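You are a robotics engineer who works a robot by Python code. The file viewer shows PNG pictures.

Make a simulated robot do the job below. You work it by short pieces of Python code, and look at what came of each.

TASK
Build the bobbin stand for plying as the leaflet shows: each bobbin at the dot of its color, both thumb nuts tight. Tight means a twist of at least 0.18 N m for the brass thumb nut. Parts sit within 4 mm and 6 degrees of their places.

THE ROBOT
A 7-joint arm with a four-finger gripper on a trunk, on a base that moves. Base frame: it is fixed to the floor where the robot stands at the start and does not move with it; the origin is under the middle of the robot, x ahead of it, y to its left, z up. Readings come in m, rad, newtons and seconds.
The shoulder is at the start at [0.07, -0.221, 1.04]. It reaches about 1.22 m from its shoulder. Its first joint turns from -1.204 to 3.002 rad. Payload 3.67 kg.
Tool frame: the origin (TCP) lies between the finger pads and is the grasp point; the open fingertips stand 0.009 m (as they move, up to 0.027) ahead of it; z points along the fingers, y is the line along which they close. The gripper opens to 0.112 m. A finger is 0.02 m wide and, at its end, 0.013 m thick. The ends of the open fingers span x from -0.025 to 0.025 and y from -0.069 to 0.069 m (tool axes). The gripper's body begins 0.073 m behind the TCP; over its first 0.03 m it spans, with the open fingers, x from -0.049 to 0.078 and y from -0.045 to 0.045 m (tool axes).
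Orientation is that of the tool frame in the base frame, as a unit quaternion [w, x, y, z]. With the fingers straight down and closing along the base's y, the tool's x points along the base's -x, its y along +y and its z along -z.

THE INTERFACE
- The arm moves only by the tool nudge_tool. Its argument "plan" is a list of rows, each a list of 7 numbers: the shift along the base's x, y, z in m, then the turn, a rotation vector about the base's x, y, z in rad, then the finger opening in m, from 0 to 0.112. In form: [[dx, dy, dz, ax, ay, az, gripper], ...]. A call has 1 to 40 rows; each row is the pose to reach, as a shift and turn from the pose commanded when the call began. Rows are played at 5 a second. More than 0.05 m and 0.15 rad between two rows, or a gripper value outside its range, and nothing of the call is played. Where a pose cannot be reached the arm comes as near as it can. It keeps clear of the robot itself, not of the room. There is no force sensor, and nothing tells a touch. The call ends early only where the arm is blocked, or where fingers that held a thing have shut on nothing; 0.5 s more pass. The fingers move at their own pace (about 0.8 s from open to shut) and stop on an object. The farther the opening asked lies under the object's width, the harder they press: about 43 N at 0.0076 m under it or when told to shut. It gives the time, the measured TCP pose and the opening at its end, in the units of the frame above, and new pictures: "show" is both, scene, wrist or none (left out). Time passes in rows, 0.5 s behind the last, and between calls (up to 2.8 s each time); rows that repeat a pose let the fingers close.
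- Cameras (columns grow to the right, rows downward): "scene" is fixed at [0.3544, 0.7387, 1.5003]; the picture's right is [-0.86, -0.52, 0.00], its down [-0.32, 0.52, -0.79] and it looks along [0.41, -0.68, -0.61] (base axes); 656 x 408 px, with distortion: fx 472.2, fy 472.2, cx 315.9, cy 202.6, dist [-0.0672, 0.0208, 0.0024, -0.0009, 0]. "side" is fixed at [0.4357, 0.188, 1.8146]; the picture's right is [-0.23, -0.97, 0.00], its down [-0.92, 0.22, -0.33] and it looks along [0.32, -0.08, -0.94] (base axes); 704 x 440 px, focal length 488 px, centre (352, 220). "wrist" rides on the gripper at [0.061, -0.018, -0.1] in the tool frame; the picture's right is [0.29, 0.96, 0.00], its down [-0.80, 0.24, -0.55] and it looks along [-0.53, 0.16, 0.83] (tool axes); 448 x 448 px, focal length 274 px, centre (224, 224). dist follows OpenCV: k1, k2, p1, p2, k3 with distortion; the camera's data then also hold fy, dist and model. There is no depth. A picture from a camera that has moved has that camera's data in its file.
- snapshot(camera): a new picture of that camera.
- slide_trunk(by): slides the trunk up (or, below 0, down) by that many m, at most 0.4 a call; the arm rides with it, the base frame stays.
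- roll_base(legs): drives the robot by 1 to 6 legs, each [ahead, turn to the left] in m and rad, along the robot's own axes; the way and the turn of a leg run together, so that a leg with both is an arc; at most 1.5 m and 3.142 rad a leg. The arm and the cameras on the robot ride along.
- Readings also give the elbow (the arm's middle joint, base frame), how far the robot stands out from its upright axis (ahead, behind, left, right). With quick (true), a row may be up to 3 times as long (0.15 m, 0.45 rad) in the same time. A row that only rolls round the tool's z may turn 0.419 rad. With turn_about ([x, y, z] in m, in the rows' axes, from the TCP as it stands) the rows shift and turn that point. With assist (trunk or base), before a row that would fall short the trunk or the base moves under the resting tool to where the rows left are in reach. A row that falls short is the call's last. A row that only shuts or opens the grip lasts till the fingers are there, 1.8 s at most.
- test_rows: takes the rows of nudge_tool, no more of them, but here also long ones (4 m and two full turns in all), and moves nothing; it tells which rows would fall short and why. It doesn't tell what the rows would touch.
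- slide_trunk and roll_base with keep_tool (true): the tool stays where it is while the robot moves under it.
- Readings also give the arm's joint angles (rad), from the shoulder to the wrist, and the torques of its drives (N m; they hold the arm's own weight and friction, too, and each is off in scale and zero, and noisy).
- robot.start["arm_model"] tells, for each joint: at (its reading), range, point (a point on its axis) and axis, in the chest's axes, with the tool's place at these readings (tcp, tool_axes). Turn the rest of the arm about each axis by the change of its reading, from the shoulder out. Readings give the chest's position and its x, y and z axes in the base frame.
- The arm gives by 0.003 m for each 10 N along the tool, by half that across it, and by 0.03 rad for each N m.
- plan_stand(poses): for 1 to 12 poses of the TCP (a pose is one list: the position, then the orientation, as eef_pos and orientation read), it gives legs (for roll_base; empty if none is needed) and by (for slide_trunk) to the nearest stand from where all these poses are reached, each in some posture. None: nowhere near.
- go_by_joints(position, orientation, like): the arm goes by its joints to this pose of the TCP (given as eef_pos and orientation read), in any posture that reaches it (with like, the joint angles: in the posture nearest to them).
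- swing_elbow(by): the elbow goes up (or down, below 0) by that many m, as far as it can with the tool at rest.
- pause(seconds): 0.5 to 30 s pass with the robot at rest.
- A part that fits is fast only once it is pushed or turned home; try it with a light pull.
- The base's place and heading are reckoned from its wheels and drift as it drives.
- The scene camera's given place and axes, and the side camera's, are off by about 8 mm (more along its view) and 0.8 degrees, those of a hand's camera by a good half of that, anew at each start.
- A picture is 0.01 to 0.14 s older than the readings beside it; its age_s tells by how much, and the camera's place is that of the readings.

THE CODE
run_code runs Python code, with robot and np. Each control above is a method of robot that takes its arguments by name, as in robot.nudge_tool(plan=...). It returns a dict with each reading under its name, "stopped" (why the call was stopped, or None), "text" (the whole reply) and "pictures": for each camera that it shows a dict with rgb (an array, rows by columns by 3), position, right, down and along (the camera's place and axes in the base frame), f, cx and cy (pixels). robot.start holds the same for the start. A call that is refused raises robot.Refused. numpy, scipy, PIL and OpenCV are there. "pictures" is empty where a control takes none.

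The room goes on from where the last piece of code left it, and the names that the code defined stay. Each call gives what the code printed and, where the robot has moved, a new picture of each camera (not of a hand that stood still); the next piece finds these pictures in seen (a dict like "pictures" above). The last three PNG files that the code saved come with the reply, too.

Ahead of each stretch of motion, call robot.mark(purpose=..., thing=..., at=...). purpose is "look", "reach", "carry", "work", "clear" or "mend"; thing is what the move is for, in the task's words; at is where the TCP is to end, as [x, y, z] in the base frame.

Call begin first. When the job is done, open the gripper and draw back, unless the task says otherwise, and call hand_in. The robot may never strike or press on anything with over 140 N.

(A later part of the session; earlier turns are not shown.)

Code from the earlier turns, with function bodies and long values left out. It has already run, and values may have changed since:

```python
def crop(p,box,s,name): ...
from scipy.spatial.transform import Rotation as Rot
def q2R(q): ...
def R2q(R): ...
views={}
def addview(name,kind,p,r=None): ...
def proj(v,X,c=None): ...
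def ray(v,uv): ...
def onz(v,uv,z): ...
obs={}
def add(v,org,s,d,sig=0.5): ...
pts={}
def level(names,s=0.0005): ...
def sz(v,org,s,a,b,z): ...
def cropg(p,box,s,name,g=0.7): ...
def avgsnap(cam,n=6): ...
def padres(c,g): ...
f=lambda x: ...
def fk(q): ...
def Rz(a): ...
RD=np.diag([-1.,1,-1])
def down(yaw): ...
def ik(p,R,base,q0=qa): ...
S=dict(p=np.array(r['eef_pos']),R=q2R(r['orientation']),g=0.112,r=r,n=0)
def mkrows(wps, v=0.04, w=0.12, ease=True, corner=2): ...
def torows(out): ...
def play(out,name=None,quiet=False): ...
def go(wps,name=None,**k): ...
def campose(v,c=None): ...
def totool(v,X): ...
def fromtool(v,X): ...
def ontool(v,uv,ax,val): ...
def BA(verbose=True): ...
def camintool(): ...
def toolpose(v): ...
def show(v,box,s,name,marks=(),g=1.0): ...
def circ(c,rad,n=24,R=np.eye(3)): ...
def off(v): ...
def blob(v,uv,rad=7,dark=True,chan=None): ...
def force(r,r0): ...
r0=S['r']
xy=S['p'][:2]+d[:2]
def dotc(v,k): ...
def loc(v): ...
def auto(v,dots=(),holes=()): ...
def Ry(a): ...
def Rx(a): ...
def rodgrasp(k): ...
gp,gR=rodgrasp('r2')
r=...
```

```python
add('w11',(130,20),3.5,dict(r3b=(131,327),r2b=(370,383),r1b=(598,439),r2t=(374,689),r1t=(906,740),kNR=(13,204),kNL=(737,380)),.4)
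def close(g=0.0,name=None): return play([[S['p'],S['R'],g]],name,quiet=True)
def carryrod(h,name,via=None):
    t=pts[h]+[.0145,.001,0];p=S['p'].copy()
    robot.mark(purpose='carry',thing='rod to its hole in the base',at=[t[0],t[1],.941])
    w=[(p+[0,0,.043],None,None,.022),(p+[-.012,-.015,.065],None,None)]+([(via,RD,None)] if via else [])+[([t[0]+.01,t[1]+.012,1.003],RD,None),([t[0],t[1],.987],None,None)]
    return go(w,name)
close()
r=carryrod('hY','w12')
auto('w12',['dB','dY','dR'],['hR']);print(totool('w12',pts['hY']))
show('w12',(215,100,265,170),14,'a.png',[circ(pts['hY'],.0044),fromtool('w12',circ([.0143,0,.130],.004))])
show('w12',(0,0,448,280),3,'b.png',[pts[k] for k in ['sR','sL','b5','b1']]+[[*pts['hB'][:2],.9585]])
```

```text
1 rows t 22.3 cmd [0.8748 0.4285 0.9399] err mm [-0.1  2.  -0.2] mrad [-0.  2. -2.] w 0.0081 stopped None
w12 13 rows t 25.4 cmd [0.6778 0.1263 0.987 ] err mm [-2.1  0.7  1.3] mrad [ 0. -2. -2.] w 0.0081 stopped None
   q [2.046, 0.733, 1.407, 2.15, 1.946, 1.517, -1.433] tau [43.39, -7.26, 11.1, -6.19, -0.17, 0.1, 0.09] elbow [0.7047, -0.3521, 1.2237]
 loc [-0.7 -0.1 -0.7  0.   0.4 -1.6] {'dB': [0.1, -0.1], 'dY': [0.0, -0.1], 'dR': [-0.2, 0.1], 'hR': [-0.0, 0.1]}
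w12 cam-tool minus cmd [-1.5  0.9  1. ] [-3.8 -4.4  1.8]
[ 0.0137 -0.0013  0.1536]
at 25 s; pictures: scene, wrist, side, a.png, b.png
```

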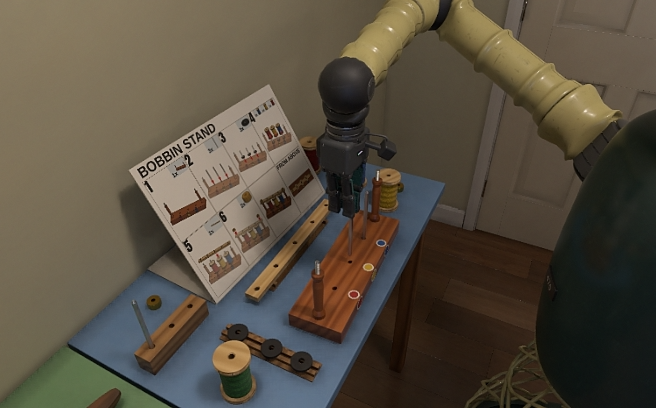

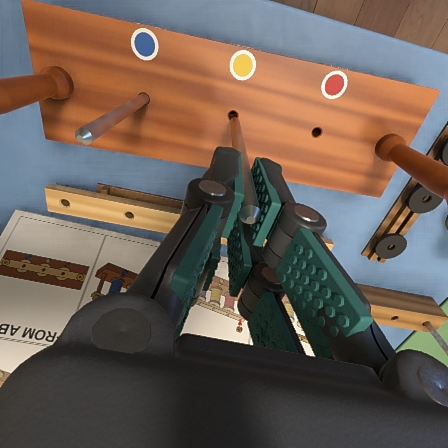

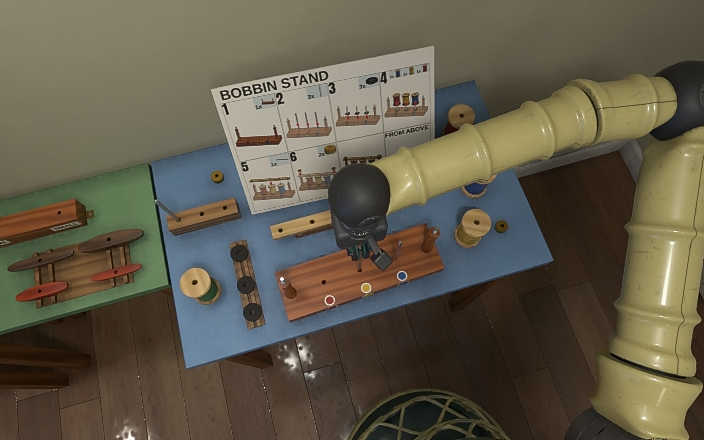

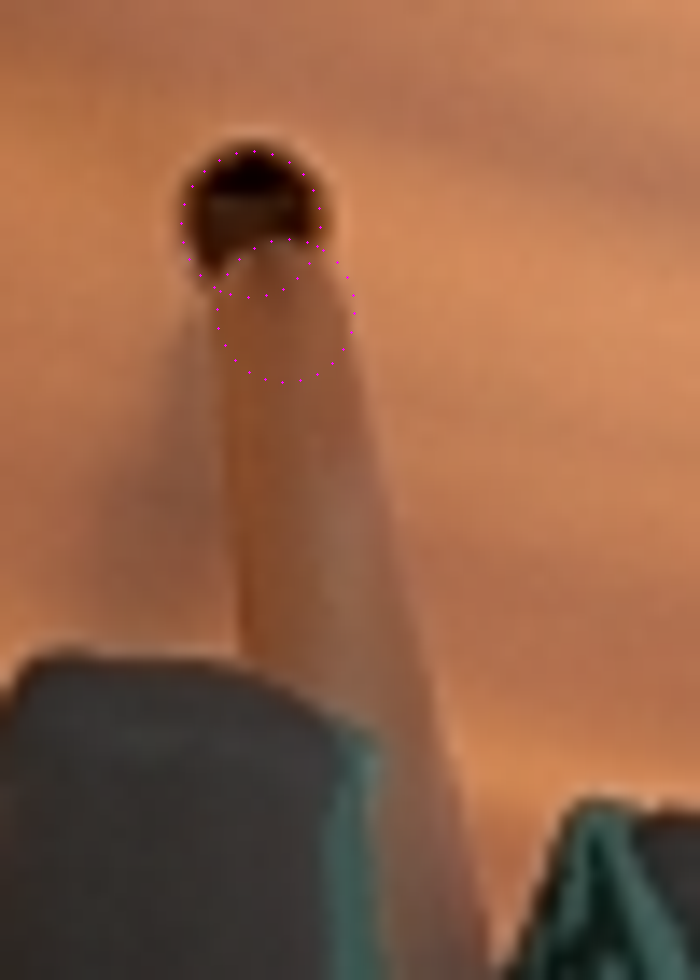

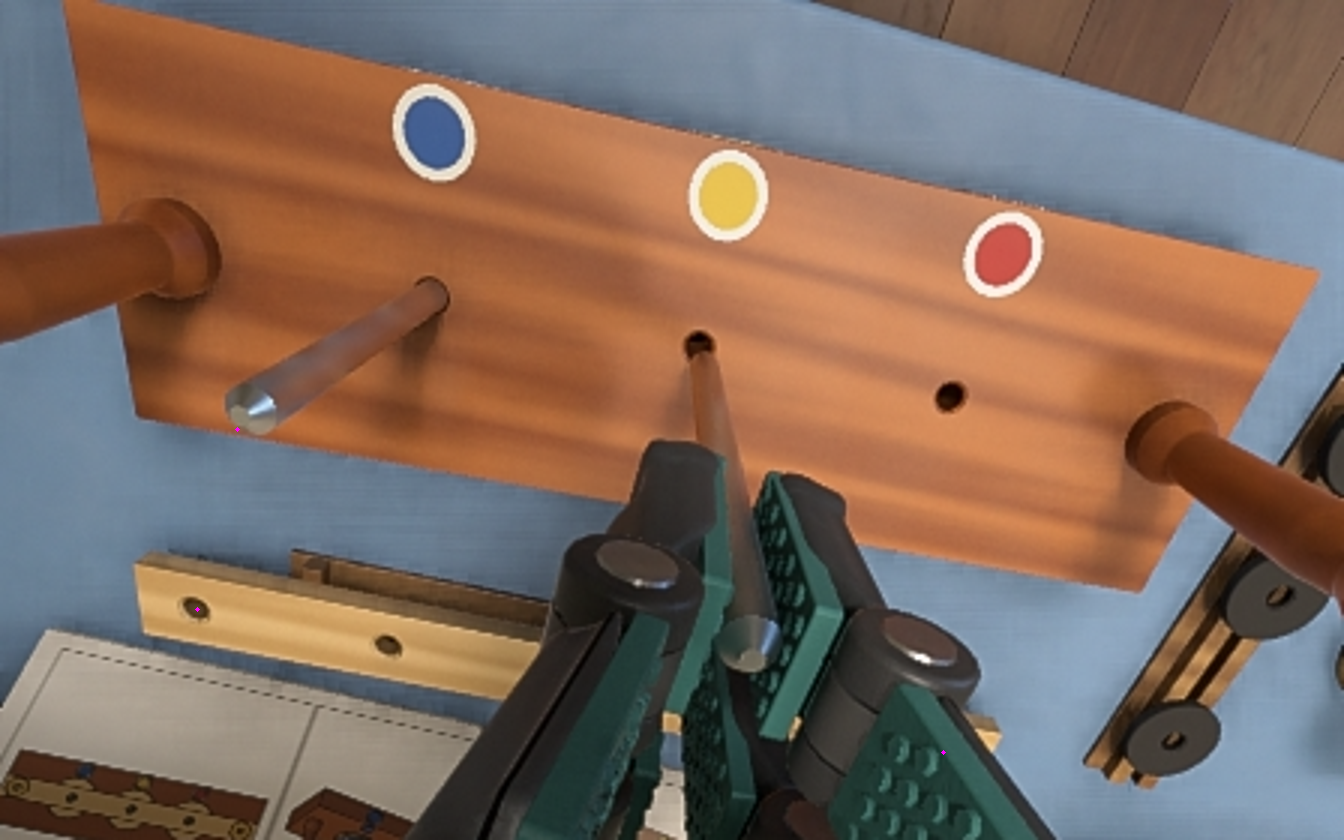

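```python
add('w12',(0,0),3,dict(cFR=(136,416),cNL=(1320,270),cFL=(1142,592),b5=(196,608),b4=(387,646),w1=(1173.5,740),w2=(1280,596),hB=(430,296),lBR=(47,629),tB=(239,417)),.5)
def insertrod(v,h,tip,name):
    global xy
    d=pts[h]-fromtool(v,[*tip,.136]);print(d);xy=S['p'][:2]+d[:2]
    return go([([*xy,.974],None,None,.012),([*xy,.96],None,None,.006),([*xy,.943],None,None,.008),([*xy,.935],None,None,.004)],name)
r=insertrod('w12','hY',(.0143,-.0004),'w13')
auto('w13',['dB','dY','dR'],['hR']);print(totool('w13',pts['hY']))
show('w13',(0,0,448,280),3,'b.png',[fromtool('w13',[.015,0,-.0175])]+[[*pts['hB'][:2],.9585]])
```

```text
[ 0.0007 -0.001  -0.0176]
w13 9 rows t 27.4 cmd [0.6785 0.1253 0.935 ] err mm [0.1 0.3 5.7] mrad [ 0. -2. -2.] w 0.0081 stopped None
   q [1.991, 0.74, 1.372, 2.178, 1.874, 1.473, -1.417] tau [35.51, -6.16, 7.31, -3.62, -0.03, -0.39, -0.09] elbow [0.7152, -0.3544, 1.1978]
 loc [-0.8  0.1 -1.1  0.1  0.  -1. ] {'dB': [0.1, -0.0], 'dY': [0.1, -0.1], 'dR': [-0.1, -0.1], 'hR': [-0.1, 0.2]}
w13 cam-tool minus cmd [-0.3  0.4  7.1] [-2.6 -0.7  0.5]
[ 0.015  -0.0001  0.1078]
at 27 s; pictures: scene, wrist, side, b.png
```

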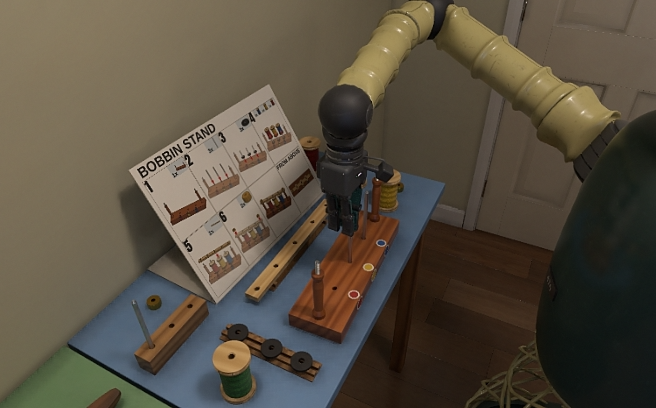

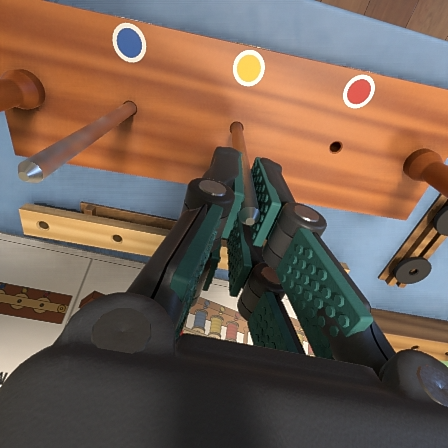

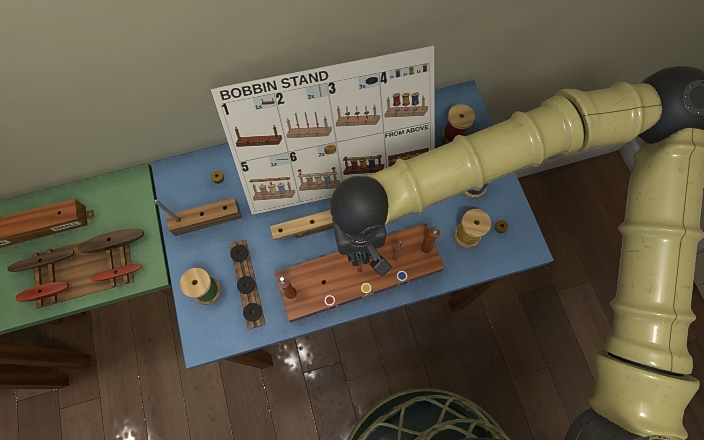

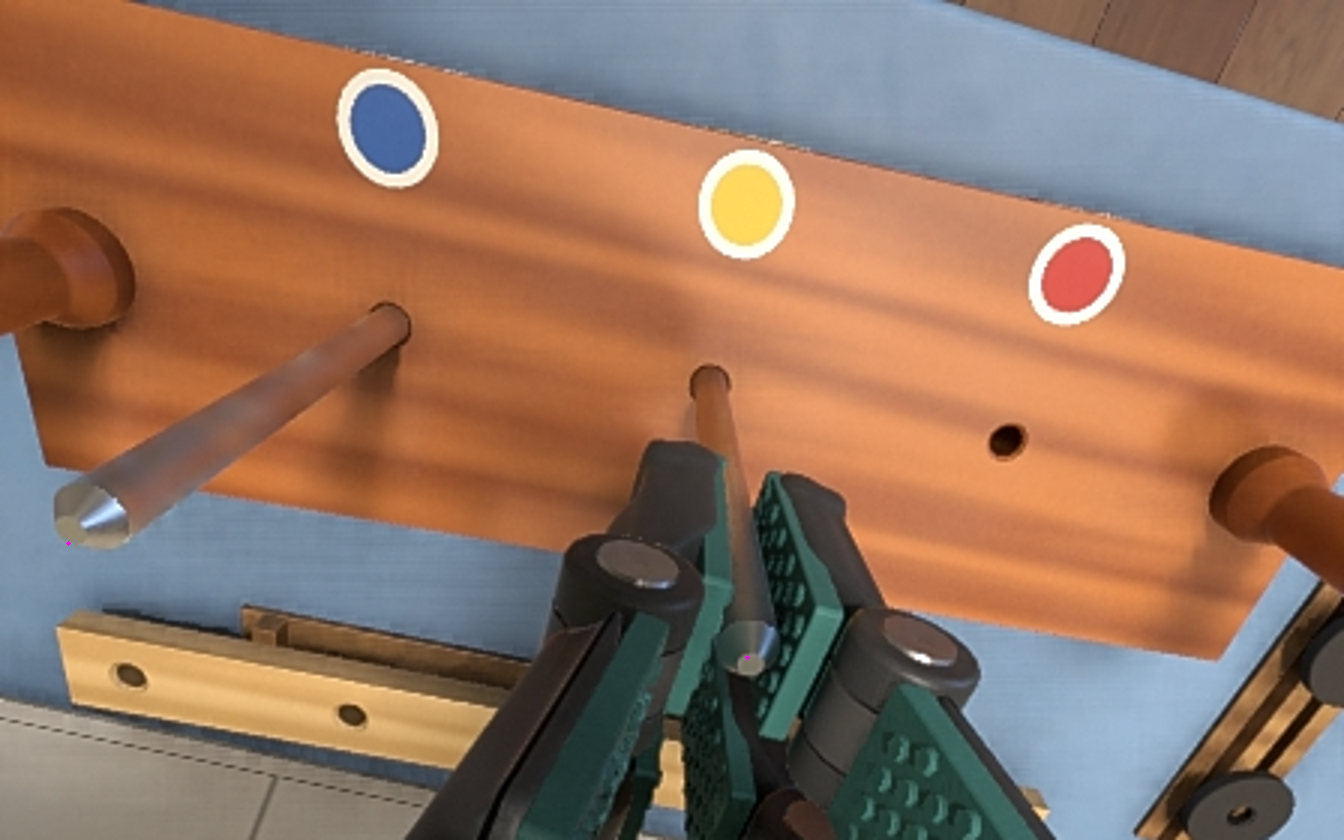

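```python
add('w13',(0,0),3,dict(cFR=(46,466),cFL=(1219,660),b5=(128,676),b4=(351,715),w1=(1240,812),hB=(389,325),tB=(70,528)),.5)
BA(['hB','hY','hR','tB','r1t','r1b','r2t','w1','w2','w3'])
def release(g,thing,z=.94):
    robot.mark(purpose='clear',thing=thing,at=[*xy,1.005])
    play([[np.r_[xy,z],S['R'],S['g']],[np.r_[xy,z+.001],S['R'],g]],quiet=True)
release(.03,'second rod')
gp,gR=rodgrasp('r1');print(gp)
robot.mark(purpose='reach',thing='third rod',at=list(gp))
r=go([([*xy,1.0],None,None,.03),([xy[0]+.015,xy[1]+.03,1.015],None,None),(gp+[-.008,-.015,.07],gR,None),(gp+[-.0015,0,.055],None,None,.03),(gp,None,None,.02)],'w14');off('w14')
print(totool('w14',pts['r1t']))
show('w14',(130,20,400,330),3,'a.png',[pts[k] for k in ['r1b','r2b','r1t']])
```

```text
cost 128.50549358120278 n 319 wrist [-0.0055 -0.0015 -0.0038  0.0021 -0.0033 -0.0018] [0.0003 0.0003 0.0003 0.0021 0.0018 0.0014]
 d w11 [-0.3  0.4 -0.  -0.6  0.4 -1.2]
 d w12 [-0.2  0.1 -0.6  0.3  0.9 -1. ]
 d w13 [-0.3  0.2 -0.7  0.9 -0.5  0.1]
  big side kFL [-0.2026 -1.2813]
hB [0.6722 0.0482 0.8348] [0.0005 0.0004 0.0008]
hR [0.6551 0.2031 0.8347] [0.0005 0.0005 0.0007]
hY [0.6638 0.1256 0.8347] [0.0005 0.0005 0.0007]
r1b [0.8536 0.478  0.838 ] [0.0007 0.0007 0.001 ]
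r1t [0.85   0.481  0.9581] [0.0006 0.0007 0.0007]
r2t [0.8601 0.4249 0.9584] [0.0006 0.0006 0.0007]
tB [0.6699 0.0486 0.959 ] [0.0011 0.001  0.0018]
w1 [0.7595 0.3665 0.8158] [0.0007 0.0006 0.0008]
w2 [0.6892 0.3627 0.8158] [0.0006 0.0006 0.0008]
w3 [0.6306 0.358  0.8159] [0.0008 0.0008 0.0009]
 2 rows t 28.2 cmd [0.6785 0.1253 0.941 ] err mm [ 0.4  0.2 -0.6] mrad [ 0.  0. -2.] w 0.0297 stopped None
[0.8655 0.4784 0.941 ]
w14 17 rows t 32.0 cmd [0.8655 0.4784 0.941 ] err mm [ 0.8  1.1 -0.4] mrad [-4. -2. -2.] w 0.0297 stopped None
   q [1.841, 0.026, 1.365, 1.089, 1.873, 1.524, -1.778] tau [62.84, 4.89, 10.97, -6.64, -0.34, -0.04, -0.03] elbow [0.7225, 0.0168, 1.1688]
w14 cam-tool minus cmd [-0.2  0.7 -0.7] [-4.6 -1.1  0.6]
[ 0.0148  0.0018 -0.0182]
at 32 s; pictures: scene, wrist, side, a.png
```

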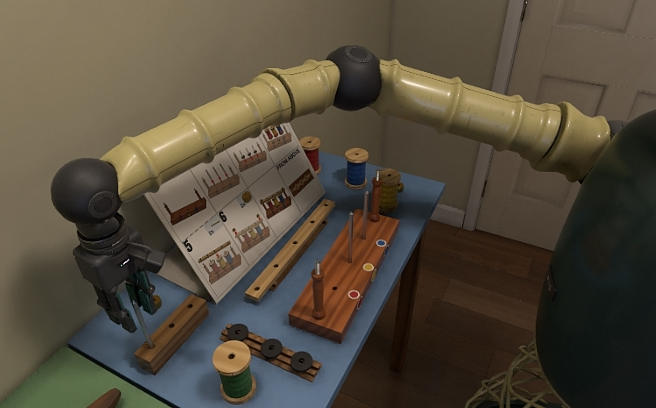

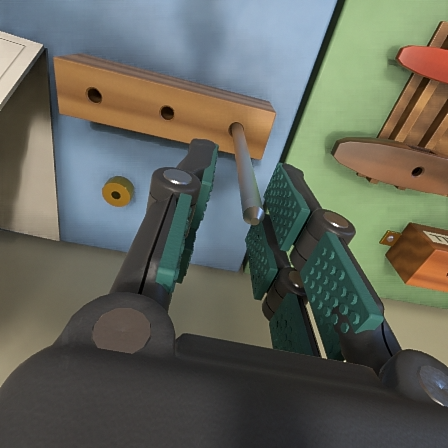

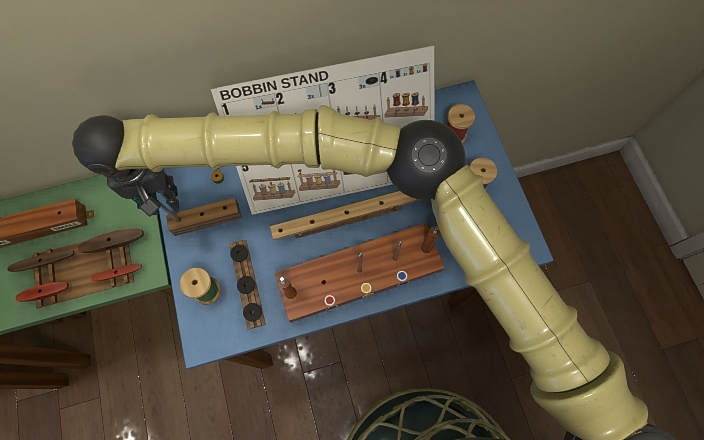

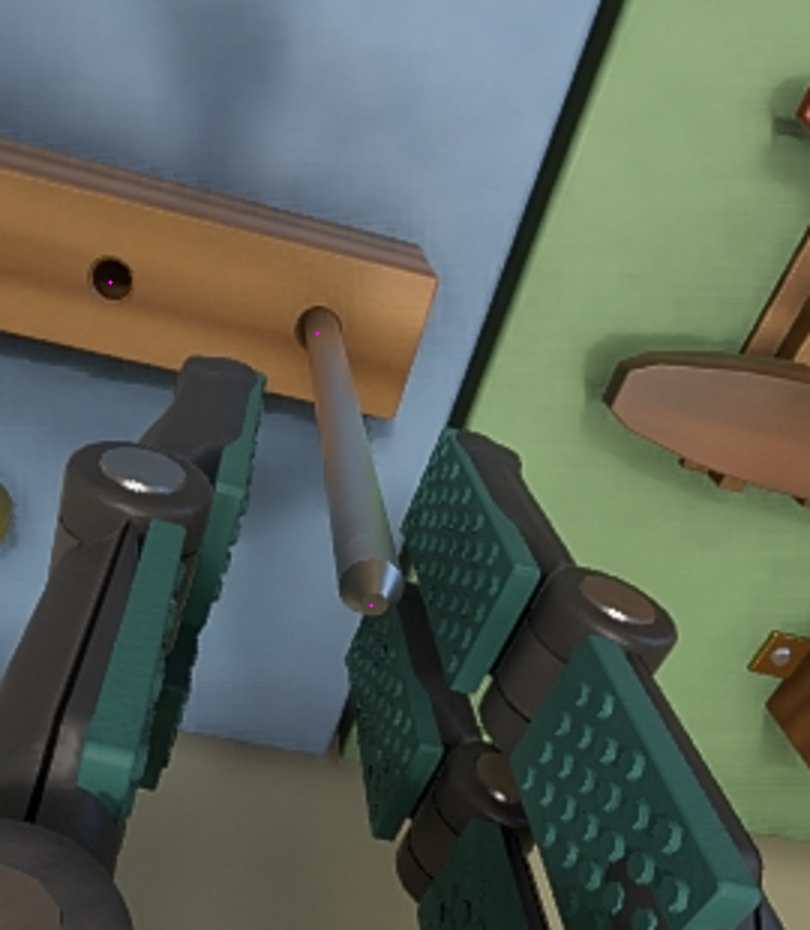

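```python
add('w14',(130,20),3,dict(r2b=(111,279),r1b=(319,329),r1t=(374,599),kNL=(438,279),kFL=(395,419)),.4)
obs[('w14','r3b')]=(blob('w14',(94,95),10),.4);obs[('w14','nutA')]=(blob('w14',(115.5,194.5),7),.4)
close()
r=carryrod('hR','w15',[.74,.26,1.008])
auto('w15',['dB','dY','dR']);print(totool('w15',pts['hR']))
show('w15',(215,100,265,170),14,'a.png',[circ(pts['hR'],.0044),fromtool('w15',circ([.0143,0,.130],.004))])
show('w15',(0,0,448,280),3,'b.png',[pts[k] for k in ['sR','sL','b5','b1']]+[[*pts['hY'][:2],.9585]])
```

```text
1 rows t 32.5 cmd [0.8655 0.4784 0.941 ] err mm [1.1 0.9 0.1] mrad [-4. -2. -2.] w 0.0078 stopped None
w15 12 rows t 35.5 cmd [0.6696 0.2041 0.987 ] err mm [-2.5  1.8  1.6] mrad [-2. -4.  0.] w 0.0078 stopped None
   q [2.035, 0.571, 1.412, 2.054, 1.957, 1.484, -1.375] tau [45.12, -3.79, 11.76, -6.75, -0.07, 0.15, -0.12] elbow [0.725, -0.2693, 1.2379]
 loc [ 0.2  0.2 -0.5  0.6 -0.2  0.6] {'dB': [0.1, 0.1], 'dY': [-0.1, -0.1], 'dR': [0.0, -0.0]}
w15 cam-tool minus cmd [-2.2  1.4  2.5] [-4.7 -3.8  3.7]
[ 0.0129 -0.0016  0.1547]
at 36 s; pictures: scene, wrist, side, a.png, b.png
```

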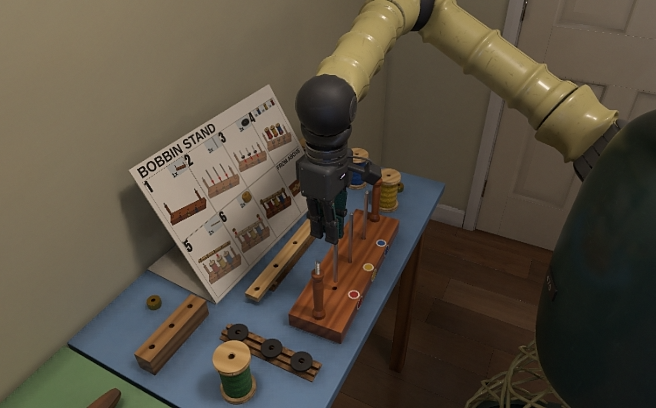

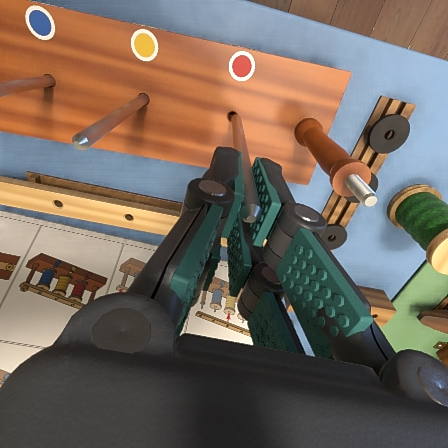

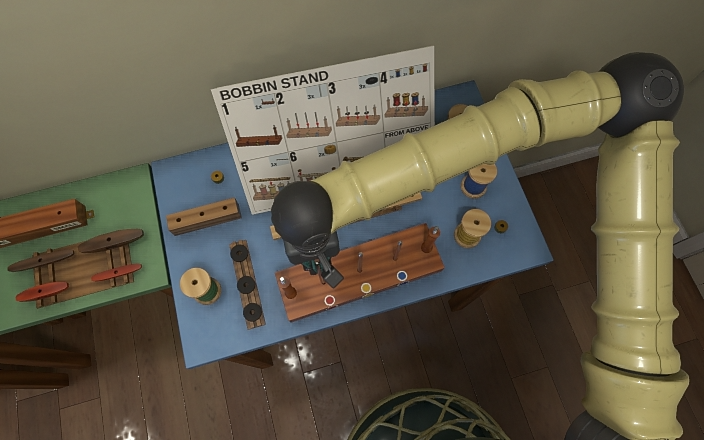

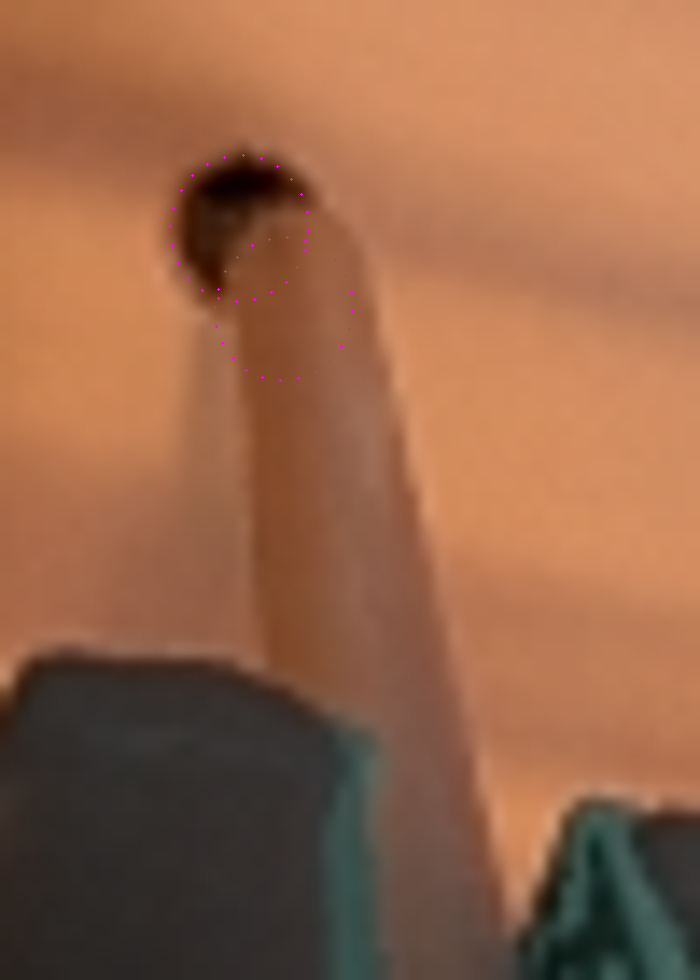

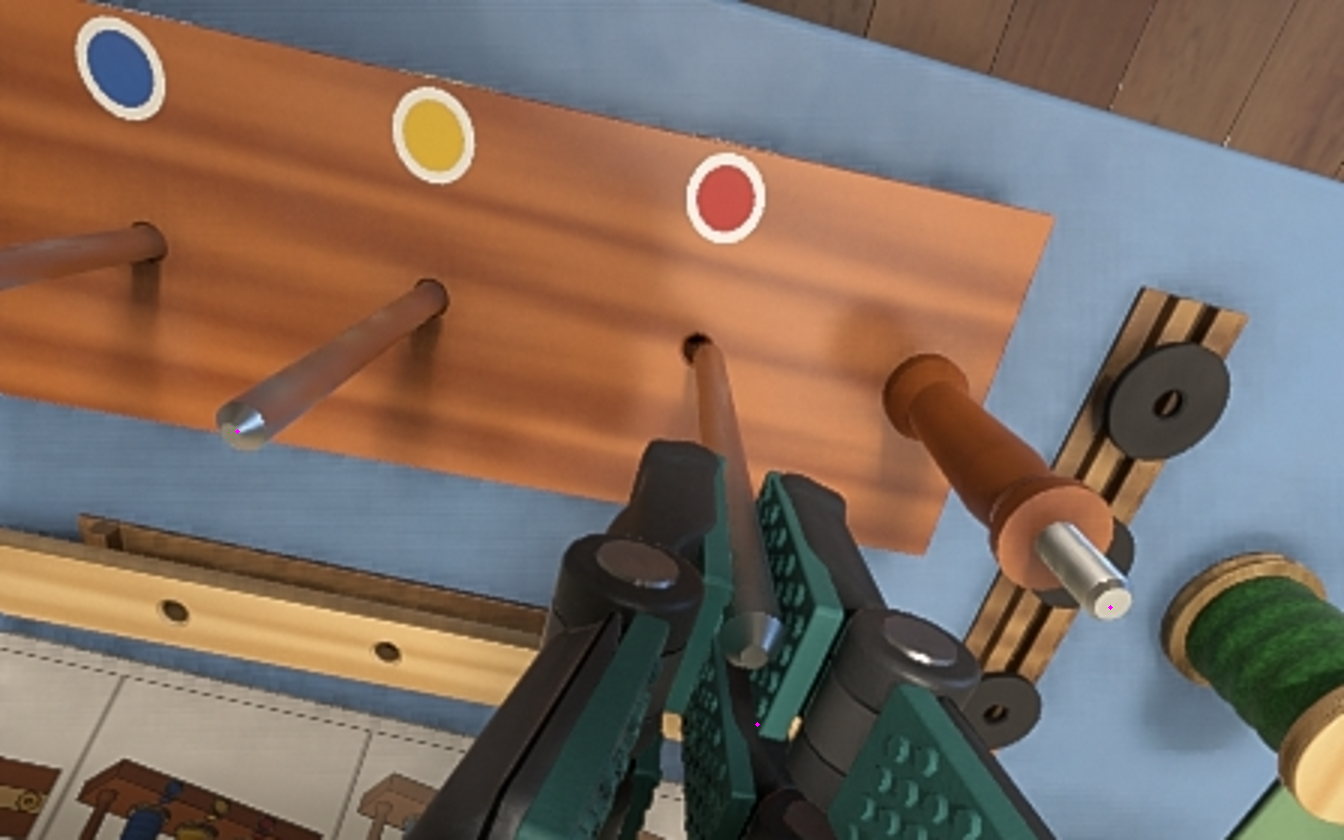

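```python
add('w15',(0,0),3,dict(cNL=(1055,217),cFL=(923,555),b4=(174,610),b3=(387,652),w1=(996,712),w3=(1169,402),hB=(146,242),hY=(430,298),tY=(230,433),sL=(1113,604)),.5)
def snap(name,n=2):
    p,rr=avgsnap('wrist',n);addview(name,'wrist',p,rr if 'eef_pos' in rr else S['r']);views[name]['cmd']=(S['p'].copy(),S['R'].copy());return rr
rr=snap('w16');print(rr.keys())
auto('w16',['dB','dY','dR']);print(totool('w16',pts['hR']))
tp=ontool('w16',(236.3,119.6),2,.130);print(tp)
show('w16',(215,100,265,170),14,'a.png',[circ(pts['hR'],.0044),fromtool('w16',circ(tp,.004))])
```

```text
dict_keys(['stopped', 'text', 'taken', 'pictures'])
 loc [ 0.2  0.2 -0.5  0.6 -0.2  0.6] {'dB': [0.1, 0.1], 'dY': [-0.1, -0.1], 'dR': [0.0, -0.0]}
w16 cam-tool minus cmd [-2.2  1.4  2.5] [-4.7 -3.8  3.7]
[ 0.0129 -0.0016  0.1547]
[0.0164 0.0002 0.13  ]
at 36 s; pictures: a.png
```

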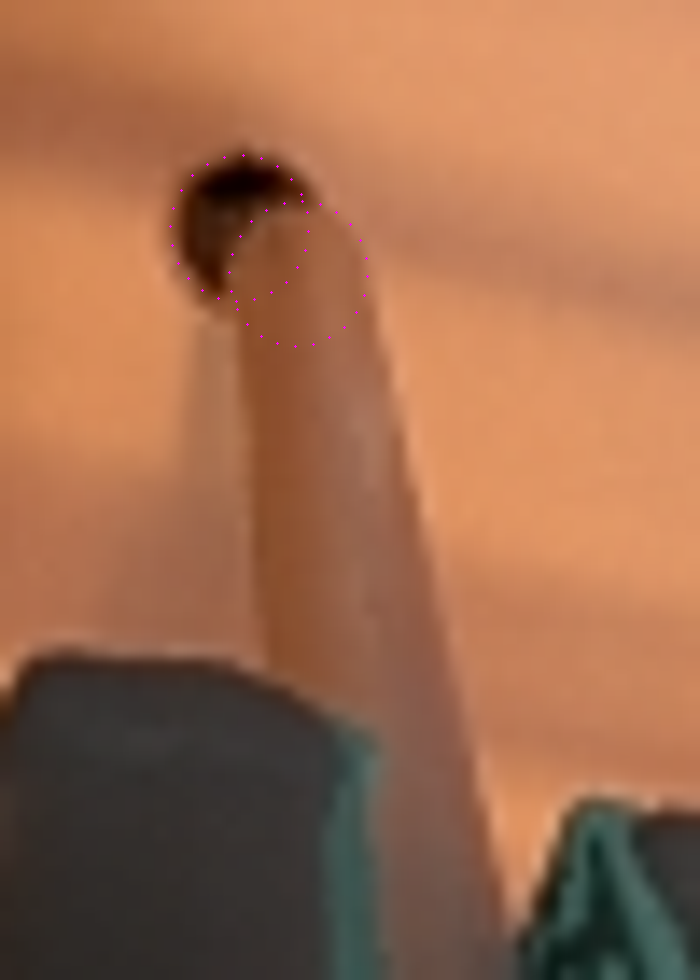

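```python
for k in ['dB','dY','dR']: obs.pop(('w16',k))
d=pts['hR']-fromtool('w16',[.0164,.0002,.136]);xy=S['p'][:2]+d[:2]*.85
r=go([([*xy,.974],None,None,.007)],'w17')
auto('w17',['dB','dY','dR']);d=pts['hR']-fromtool('w17',[.0164,.0002,.136]);print(d)
if np.linalg.norm(d[:2])<.0015:
    xy=xy+d[:2]
    r=go([([*xy,.972],None,None,.004),([*xy,.96],None,None,.006),([*xy,.943],None,None,.008),([*xy,.935],None,None,.004)],'w18')
    auto('w18',['dY','dR']);print(totool('w18',pts['hR']))
    show('w18',(0,0,448,280),3,'b.png',[fromtool('w18',[.015,0,-.0175]),pts['sL']]+[[*pts['hY'][:2],.9585]])
```

```text
w17 2 rows t 36.4 cmd [0.6727 0.2025 0.974 ] err mm [-0.3  2.   0.9] mrad [-2. -4.  0.] w 0.0078 stopped None
   q [2.009, 0.576, 1.41, 2.059, 1.93, 1.48, -1.375] tau [45.67, -2.08, 11.46, -6.89, 0.05, 0.04, 0.01] elbow [0.7307, -0.2703, 1.2298]
 loc [ 0.6 -0.8 -0.3 -0.5 -0.5  0.3] {'dY': [0.1, 0.0], 'dR': [-0.2, 0.0]}
w17 cam-tool minus cmd [-0.7  1.3  2.6] [-2.3 -3.7  4.1]
[-0.0009 -0.0005 -0.0058]
w18 8 rows t 38.3 cmd [0.6718 0.202  0.935 ] err mm [0.3 0.1 5.9] mrad [2. 0. 0.] w 0.0078 stopped None
   q [1.977, 0.578, 1.377, 2.079, 1.885, 1.44, -1.363] tau [39.53, -2.74, 8.05, -2.57, -0.15, 0.26, 0.06] elbow [0.7352, -0.2708, 1.2112]
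 loc [-0.6  0.2 -0.2  0.2  0.3 -0.4] {'dY': [0.0, -0.1], 'dR': [-0.0, 0.0]}
w18 cam-tool minus cmd [0.3 0.9 7.2] [-1.9  0.9  3.7]
[0.0168 0.0005 0.1075]
at 38 s; pictures: scene, wrist, side, b.png
```

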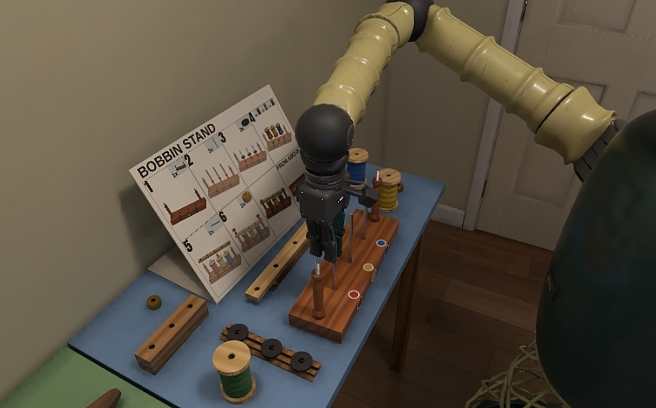

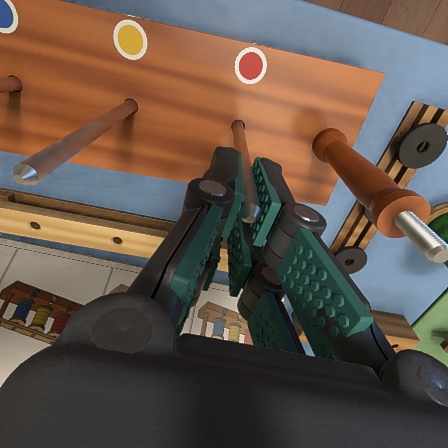

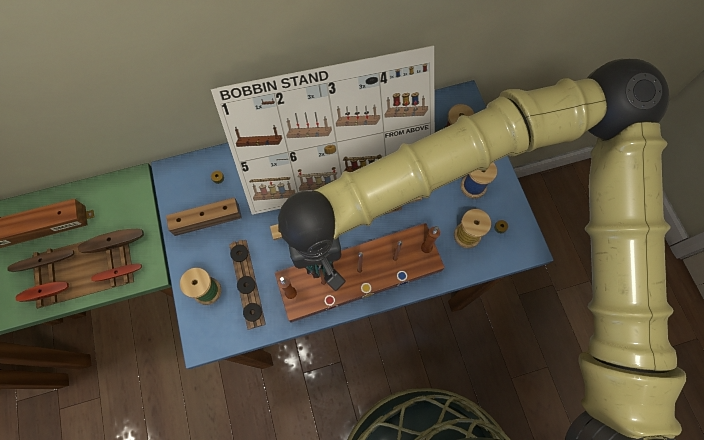

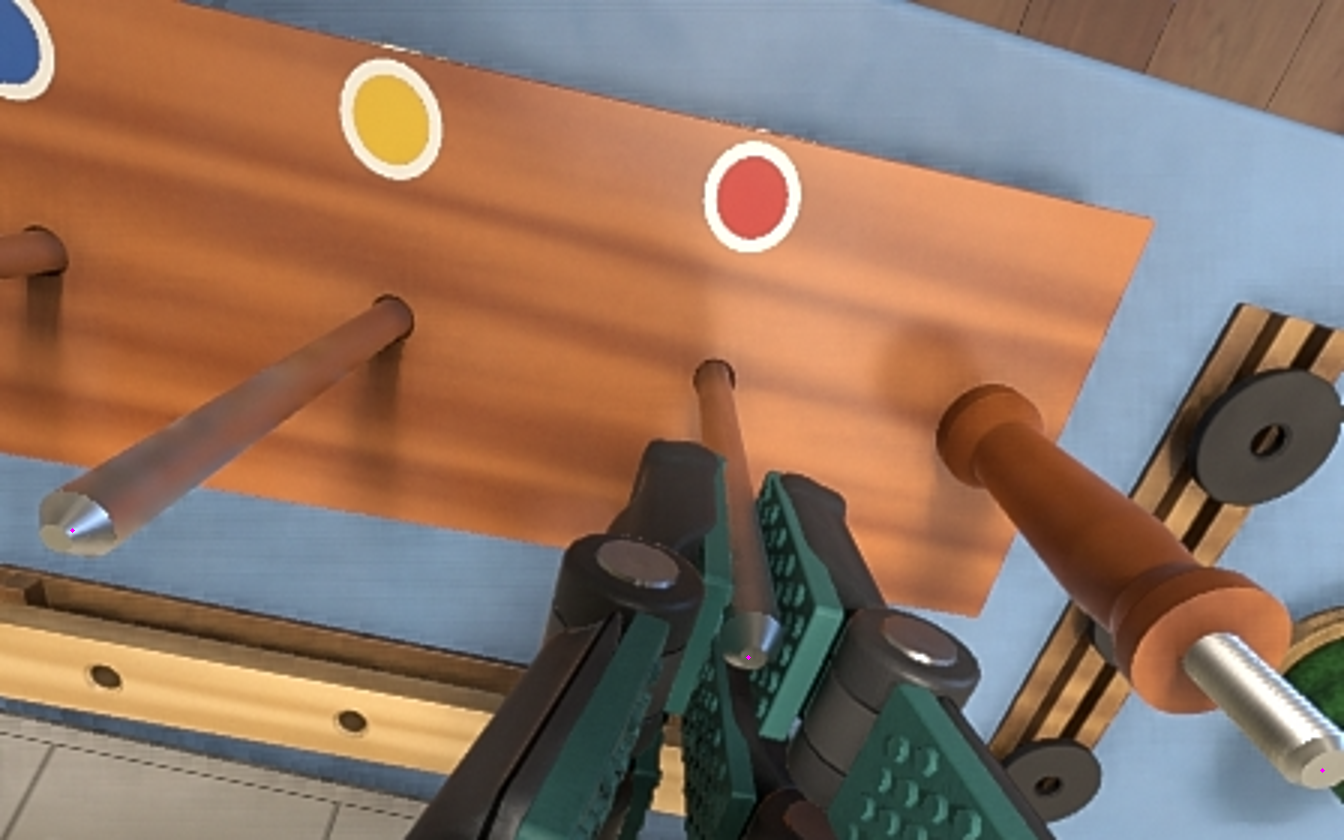

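```python
add('w18',(0,0),3,dict(cNL=(1155,219),cFL=(979,617),b4=(104,677),b3=(351,721),w1=(1049,785),w3=(1270,439),hY=(392,318),tY=(56,536),sL=(1326,768)),.5)
BA(['hB','hY','hR','tB','tY','sL','sR','w1','w2','w3','green','nutA'])
for v,org,s,w,L in [('w3',(130,20),4,.0295,[(592,572),(534,706),(506,771),(459,877)]),('w2',(60,20),3.5,.0909,[(981,586),(914,702),(884,755),(827,848)]),('w4',(130,20),4,.0082,[(505,549)])]:
    for uv,x in zip(L,[.0246,.0052,-.0052,-.0246]): print(w,ontool(v,np.array(uv)/s+org,0,x))
def cyl(c,rad,h,n=24): return np.vstack([circ(c,rad,n),circ(np.array(c)-[0,0,h],rad,n)])
show('w18',(380,90,448,200),10,'a.png',[cyl(pts['w3'],.018,.003)],.6)
show('w2',(170,0,240,140),8,'b.png',[circ(pts['w1'],.018),circ(pts['w2'],.018),circ(pts['w2'],.005)],.6)
```

```text
cost 152.04450715870584 n 382 wrist [-0.0056 -0.0014 -0.0038  0.0023 -0.0029 -0.0018] [0.0003 0.0003 0.0003 0.0019 0.0016 0.0013]
 d w15 [ 0.2  0.2 -0.4  0.9 -0.1  0.3]
 d w17 [ 0.5 -0.8 -0.3 -0.5 -0.4  0.3]
 d w18 [-0.7  0.4 -0.4 -0.9  0.3 -0.5]
  big side kFL [-0.1836 -1.5141]
green [0.6968 0.4463 0.8886] [0.0006 0.0006 0.0008]
hB [0.6722 0.0482 0.835 ] [0.0005 0.0004 0.0007]
hR [0.6551 0.2032 0.8347] [0.0004 0.0005 0.0006]
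hY [0.6637 0.1257 0.8347] [0.0004 0.0004 0.0006]
nutA [0.9504 0.3908 0.814 ] [0.0011 0.0006 0.0015]
sL [0.6476 0.273  0.9666] [0.0005 0.0006 0.0006]
sR [ 0.6798 -0.0209  0.9664] [0.0007 0.0006 0.0008]
tB [0.6699 0.0485 0.9591] [0.001  0.001  0.0018]
tY [0.6638 0.1252 0.9602] [0.001  0.001  0.0017]
w1 [0.7594 0.3667 0.8162] [0.0006 0.0006 0.0007]
w2 [0.6891 0.3628 0.8161] [0.0006 0.0006 0.0007]
w3 [0.6298 0.3582 0.8163] [0.0006 0.0006 0.0007]
0.0295 [0.0246 0.0146 0.0246]
0.0295 [0.0052 0.0148 0.0257]
0.0295 [-0.0052  0.0148  0.0258]
0.0295 [-0.0246  0.0148  0.0268]
0.0909 [0.0246 0.0445 0.0156]
0.0909 [0.0052 0.0448 0.0159]
0.0909 [-0.0052  0.0455  0.0168]
0.0909 [-0.0246  0.045   0.0166]
0.0082 [0.0246 0.0034 0.0236]
at 38 s; pictures: a.png, b.png
```

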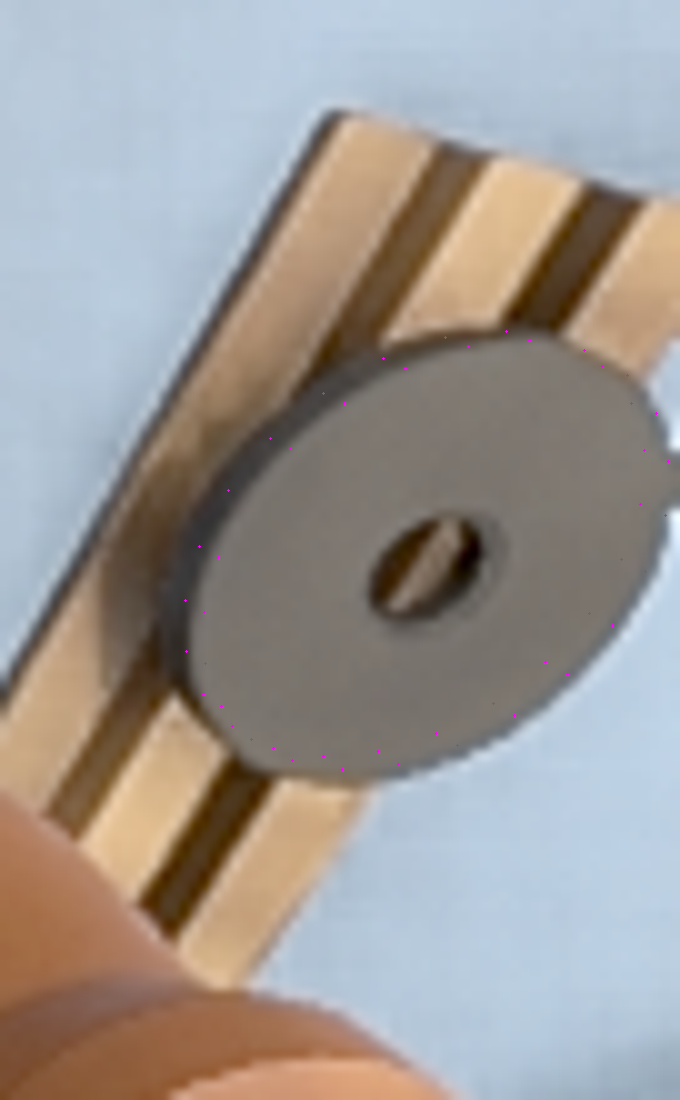

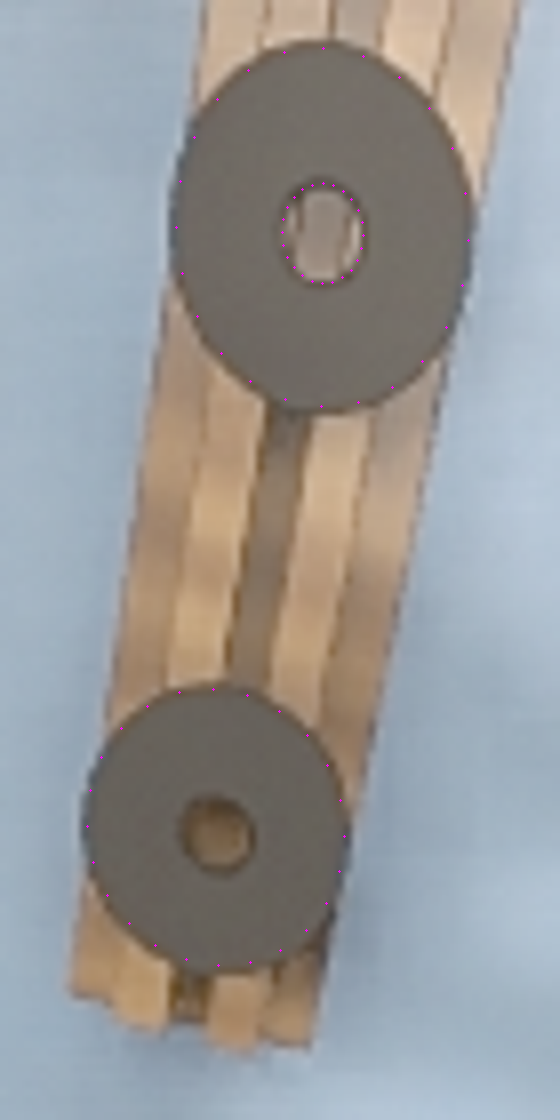

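```python
release(.03,'third rod')
RW=down(.06)
gp=np.r_[pts['w1'][:2],.835]
robot.mark(purpose='reach',thing='first washer',at=list(gp))
r=go([([*xy,1.0],None,None,.03),([xy[0]+.025,xy[1]+.02,1.015],None,None),([.745,.33,.99],RW,.05),(gp+[0,0,.09],None,.052),(gp+[0,0,.018],None,None,.03)],'w19');off('w19')
print(totool('w19',pts['w1']))
show('w19',(100,0,400,330),3,'a.png',[circ(pts[k],.01875) for k in ['w1','w2']])
```

```text
2 rows t 39.0 cmd [0.6718 0.202  0.941 ] err mm [ 0.4 -0.1 -0.2] mrad [ 4. -2.  0.] w 0.0296 stopped None
w19 12 rows t 42.0 cmd [0.7594 0.3667 0.853 ] err mm [-0.7  0.   0.4] mrad [ 0. -2. -0.] w 0.0527 stopped None
   q [1.826, 0.272, 1.316, 1.642, 1.808, 1.375, -1.555] tau [57.4, 2.86, 15.12, -2.75, -0.19, 0.21, -0.09] elbow [0.7572, -0.1046, 1.1578]
w19 cam-tool minus cmd [-1.   1.   1.4] [-4.1  1.1  3.5]
[-0.001  -0.0009  0.0382]
at 42 s; pictures: scene, wrist, side, a.png
```

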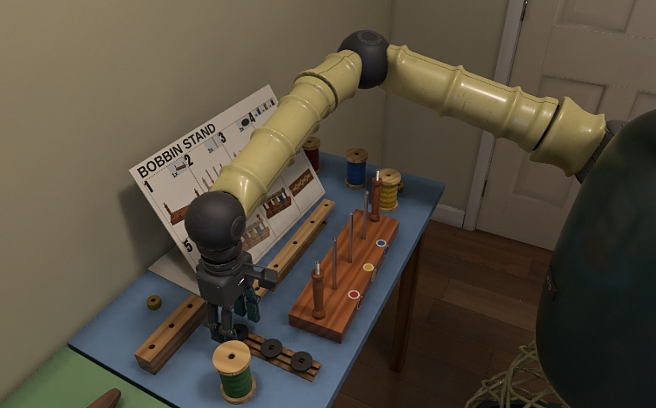

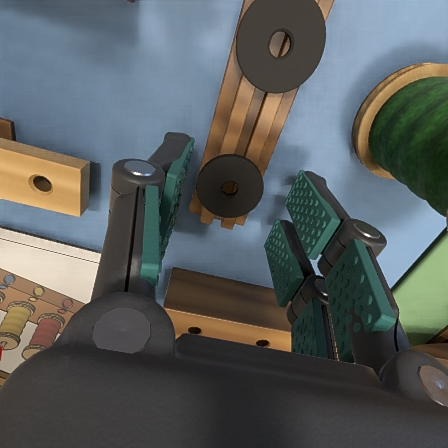

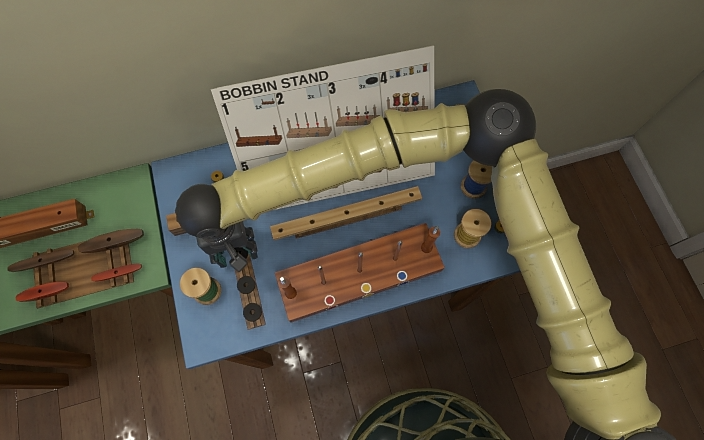

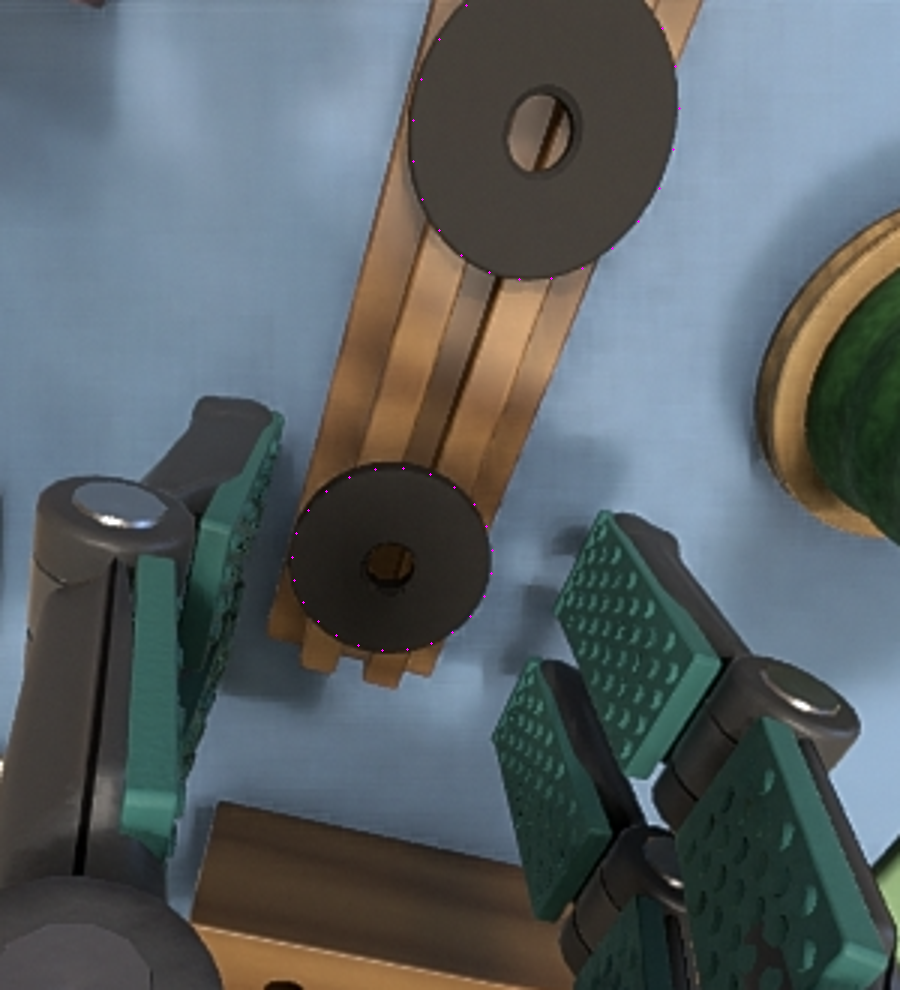

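```python
add('w19',(100,0),3,dict(w1=(389,569),w2=(542,131)),.4);add('w19',(0,0),1,dict(b1=(40.5,183.5)),.7)
r=go([(gp+[.0009,-.001,-.001],None,None,.012)])
r=close(.028,'w20')
show('w20',(150,120,350,300),5,'a.png',[fromtool('w20',circ([0,0,.019],.01875))],.6)
def carrywasher(t,name):
    p=S['p'].copy();robot.mark(purpose='carry',thing='washer onto its rod',at=[t[0],t[1],.892])
    return go([(p+[0,0,.03],None,None,.02),(p+[0,0,.13],None,None),([p[0]+(t[0]-p[0])*.1,p[1]-.025,1.012],None,None),([t[0]+.003,t[1]+.02,1.015],None,None),([t[0],t[1],1.0],None,None,.02)],name)
if .032<r['width']<.04:
    r=carrywasher(pts['tB'],'w21');auto('w21',['dB','dY','dR'])
    show('w21',(60,0,448,280),3.3,'b.png',[pts[k] for k in ['tB','tY','sR']]+[fromtool('w21',circ([0,0,.019],.01875))],.8)
```

```text
2 rows t 42.8 cmd [0.7603 0.3657 0.834 ] err mm [-2.1 -0.3 -0.2] mrad [0. 0. 2.] w 0.0527 stopped None
   q [1.808, 0.272, 1.302, 1.648, 1.789, 1.356, -1.55] tau [56.36, 2.17, 13.15, -4.32, -0.15, -0.14, 0.16] elbow [0.761, -0.1051, 1.1499]
w20 1 rows t 44.0 cmd [0.7603 0.3657 0.834 ] err mm [-1.1  0.4  1.6] mrad [-0.  2.  2.] w 0.036 stopped None
w21 15 rows t 47.4 cmd [0.6699 0.0485 1.    ] err mm [-2.   0.6  0.6] mrad [-0.  2.  2.] w 0.036 stopped None
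   q [2.07, 0.902, 1.433, 2.244, 1.97, 1.581, -1.548] tau [37.23, -9.11, 10.1, -6.98, 0.1, 0.13, -0.11] elbow [0.6749, -0.4314, 1.2036]
 loc [ 0.9 -0.   0.4  0.3 -0.6 -0.9] {'dB': [-0.1, -0.1], 'dY': [0.0, 0.0], 'dR': [0.0, 0.1]}
w21 cam-tool minus cmd [-1.4  0.4  1.4] [-1.8  0.9  5.1]
at 47 s; pictures: scene, wrist, side, a.png, b.png
```

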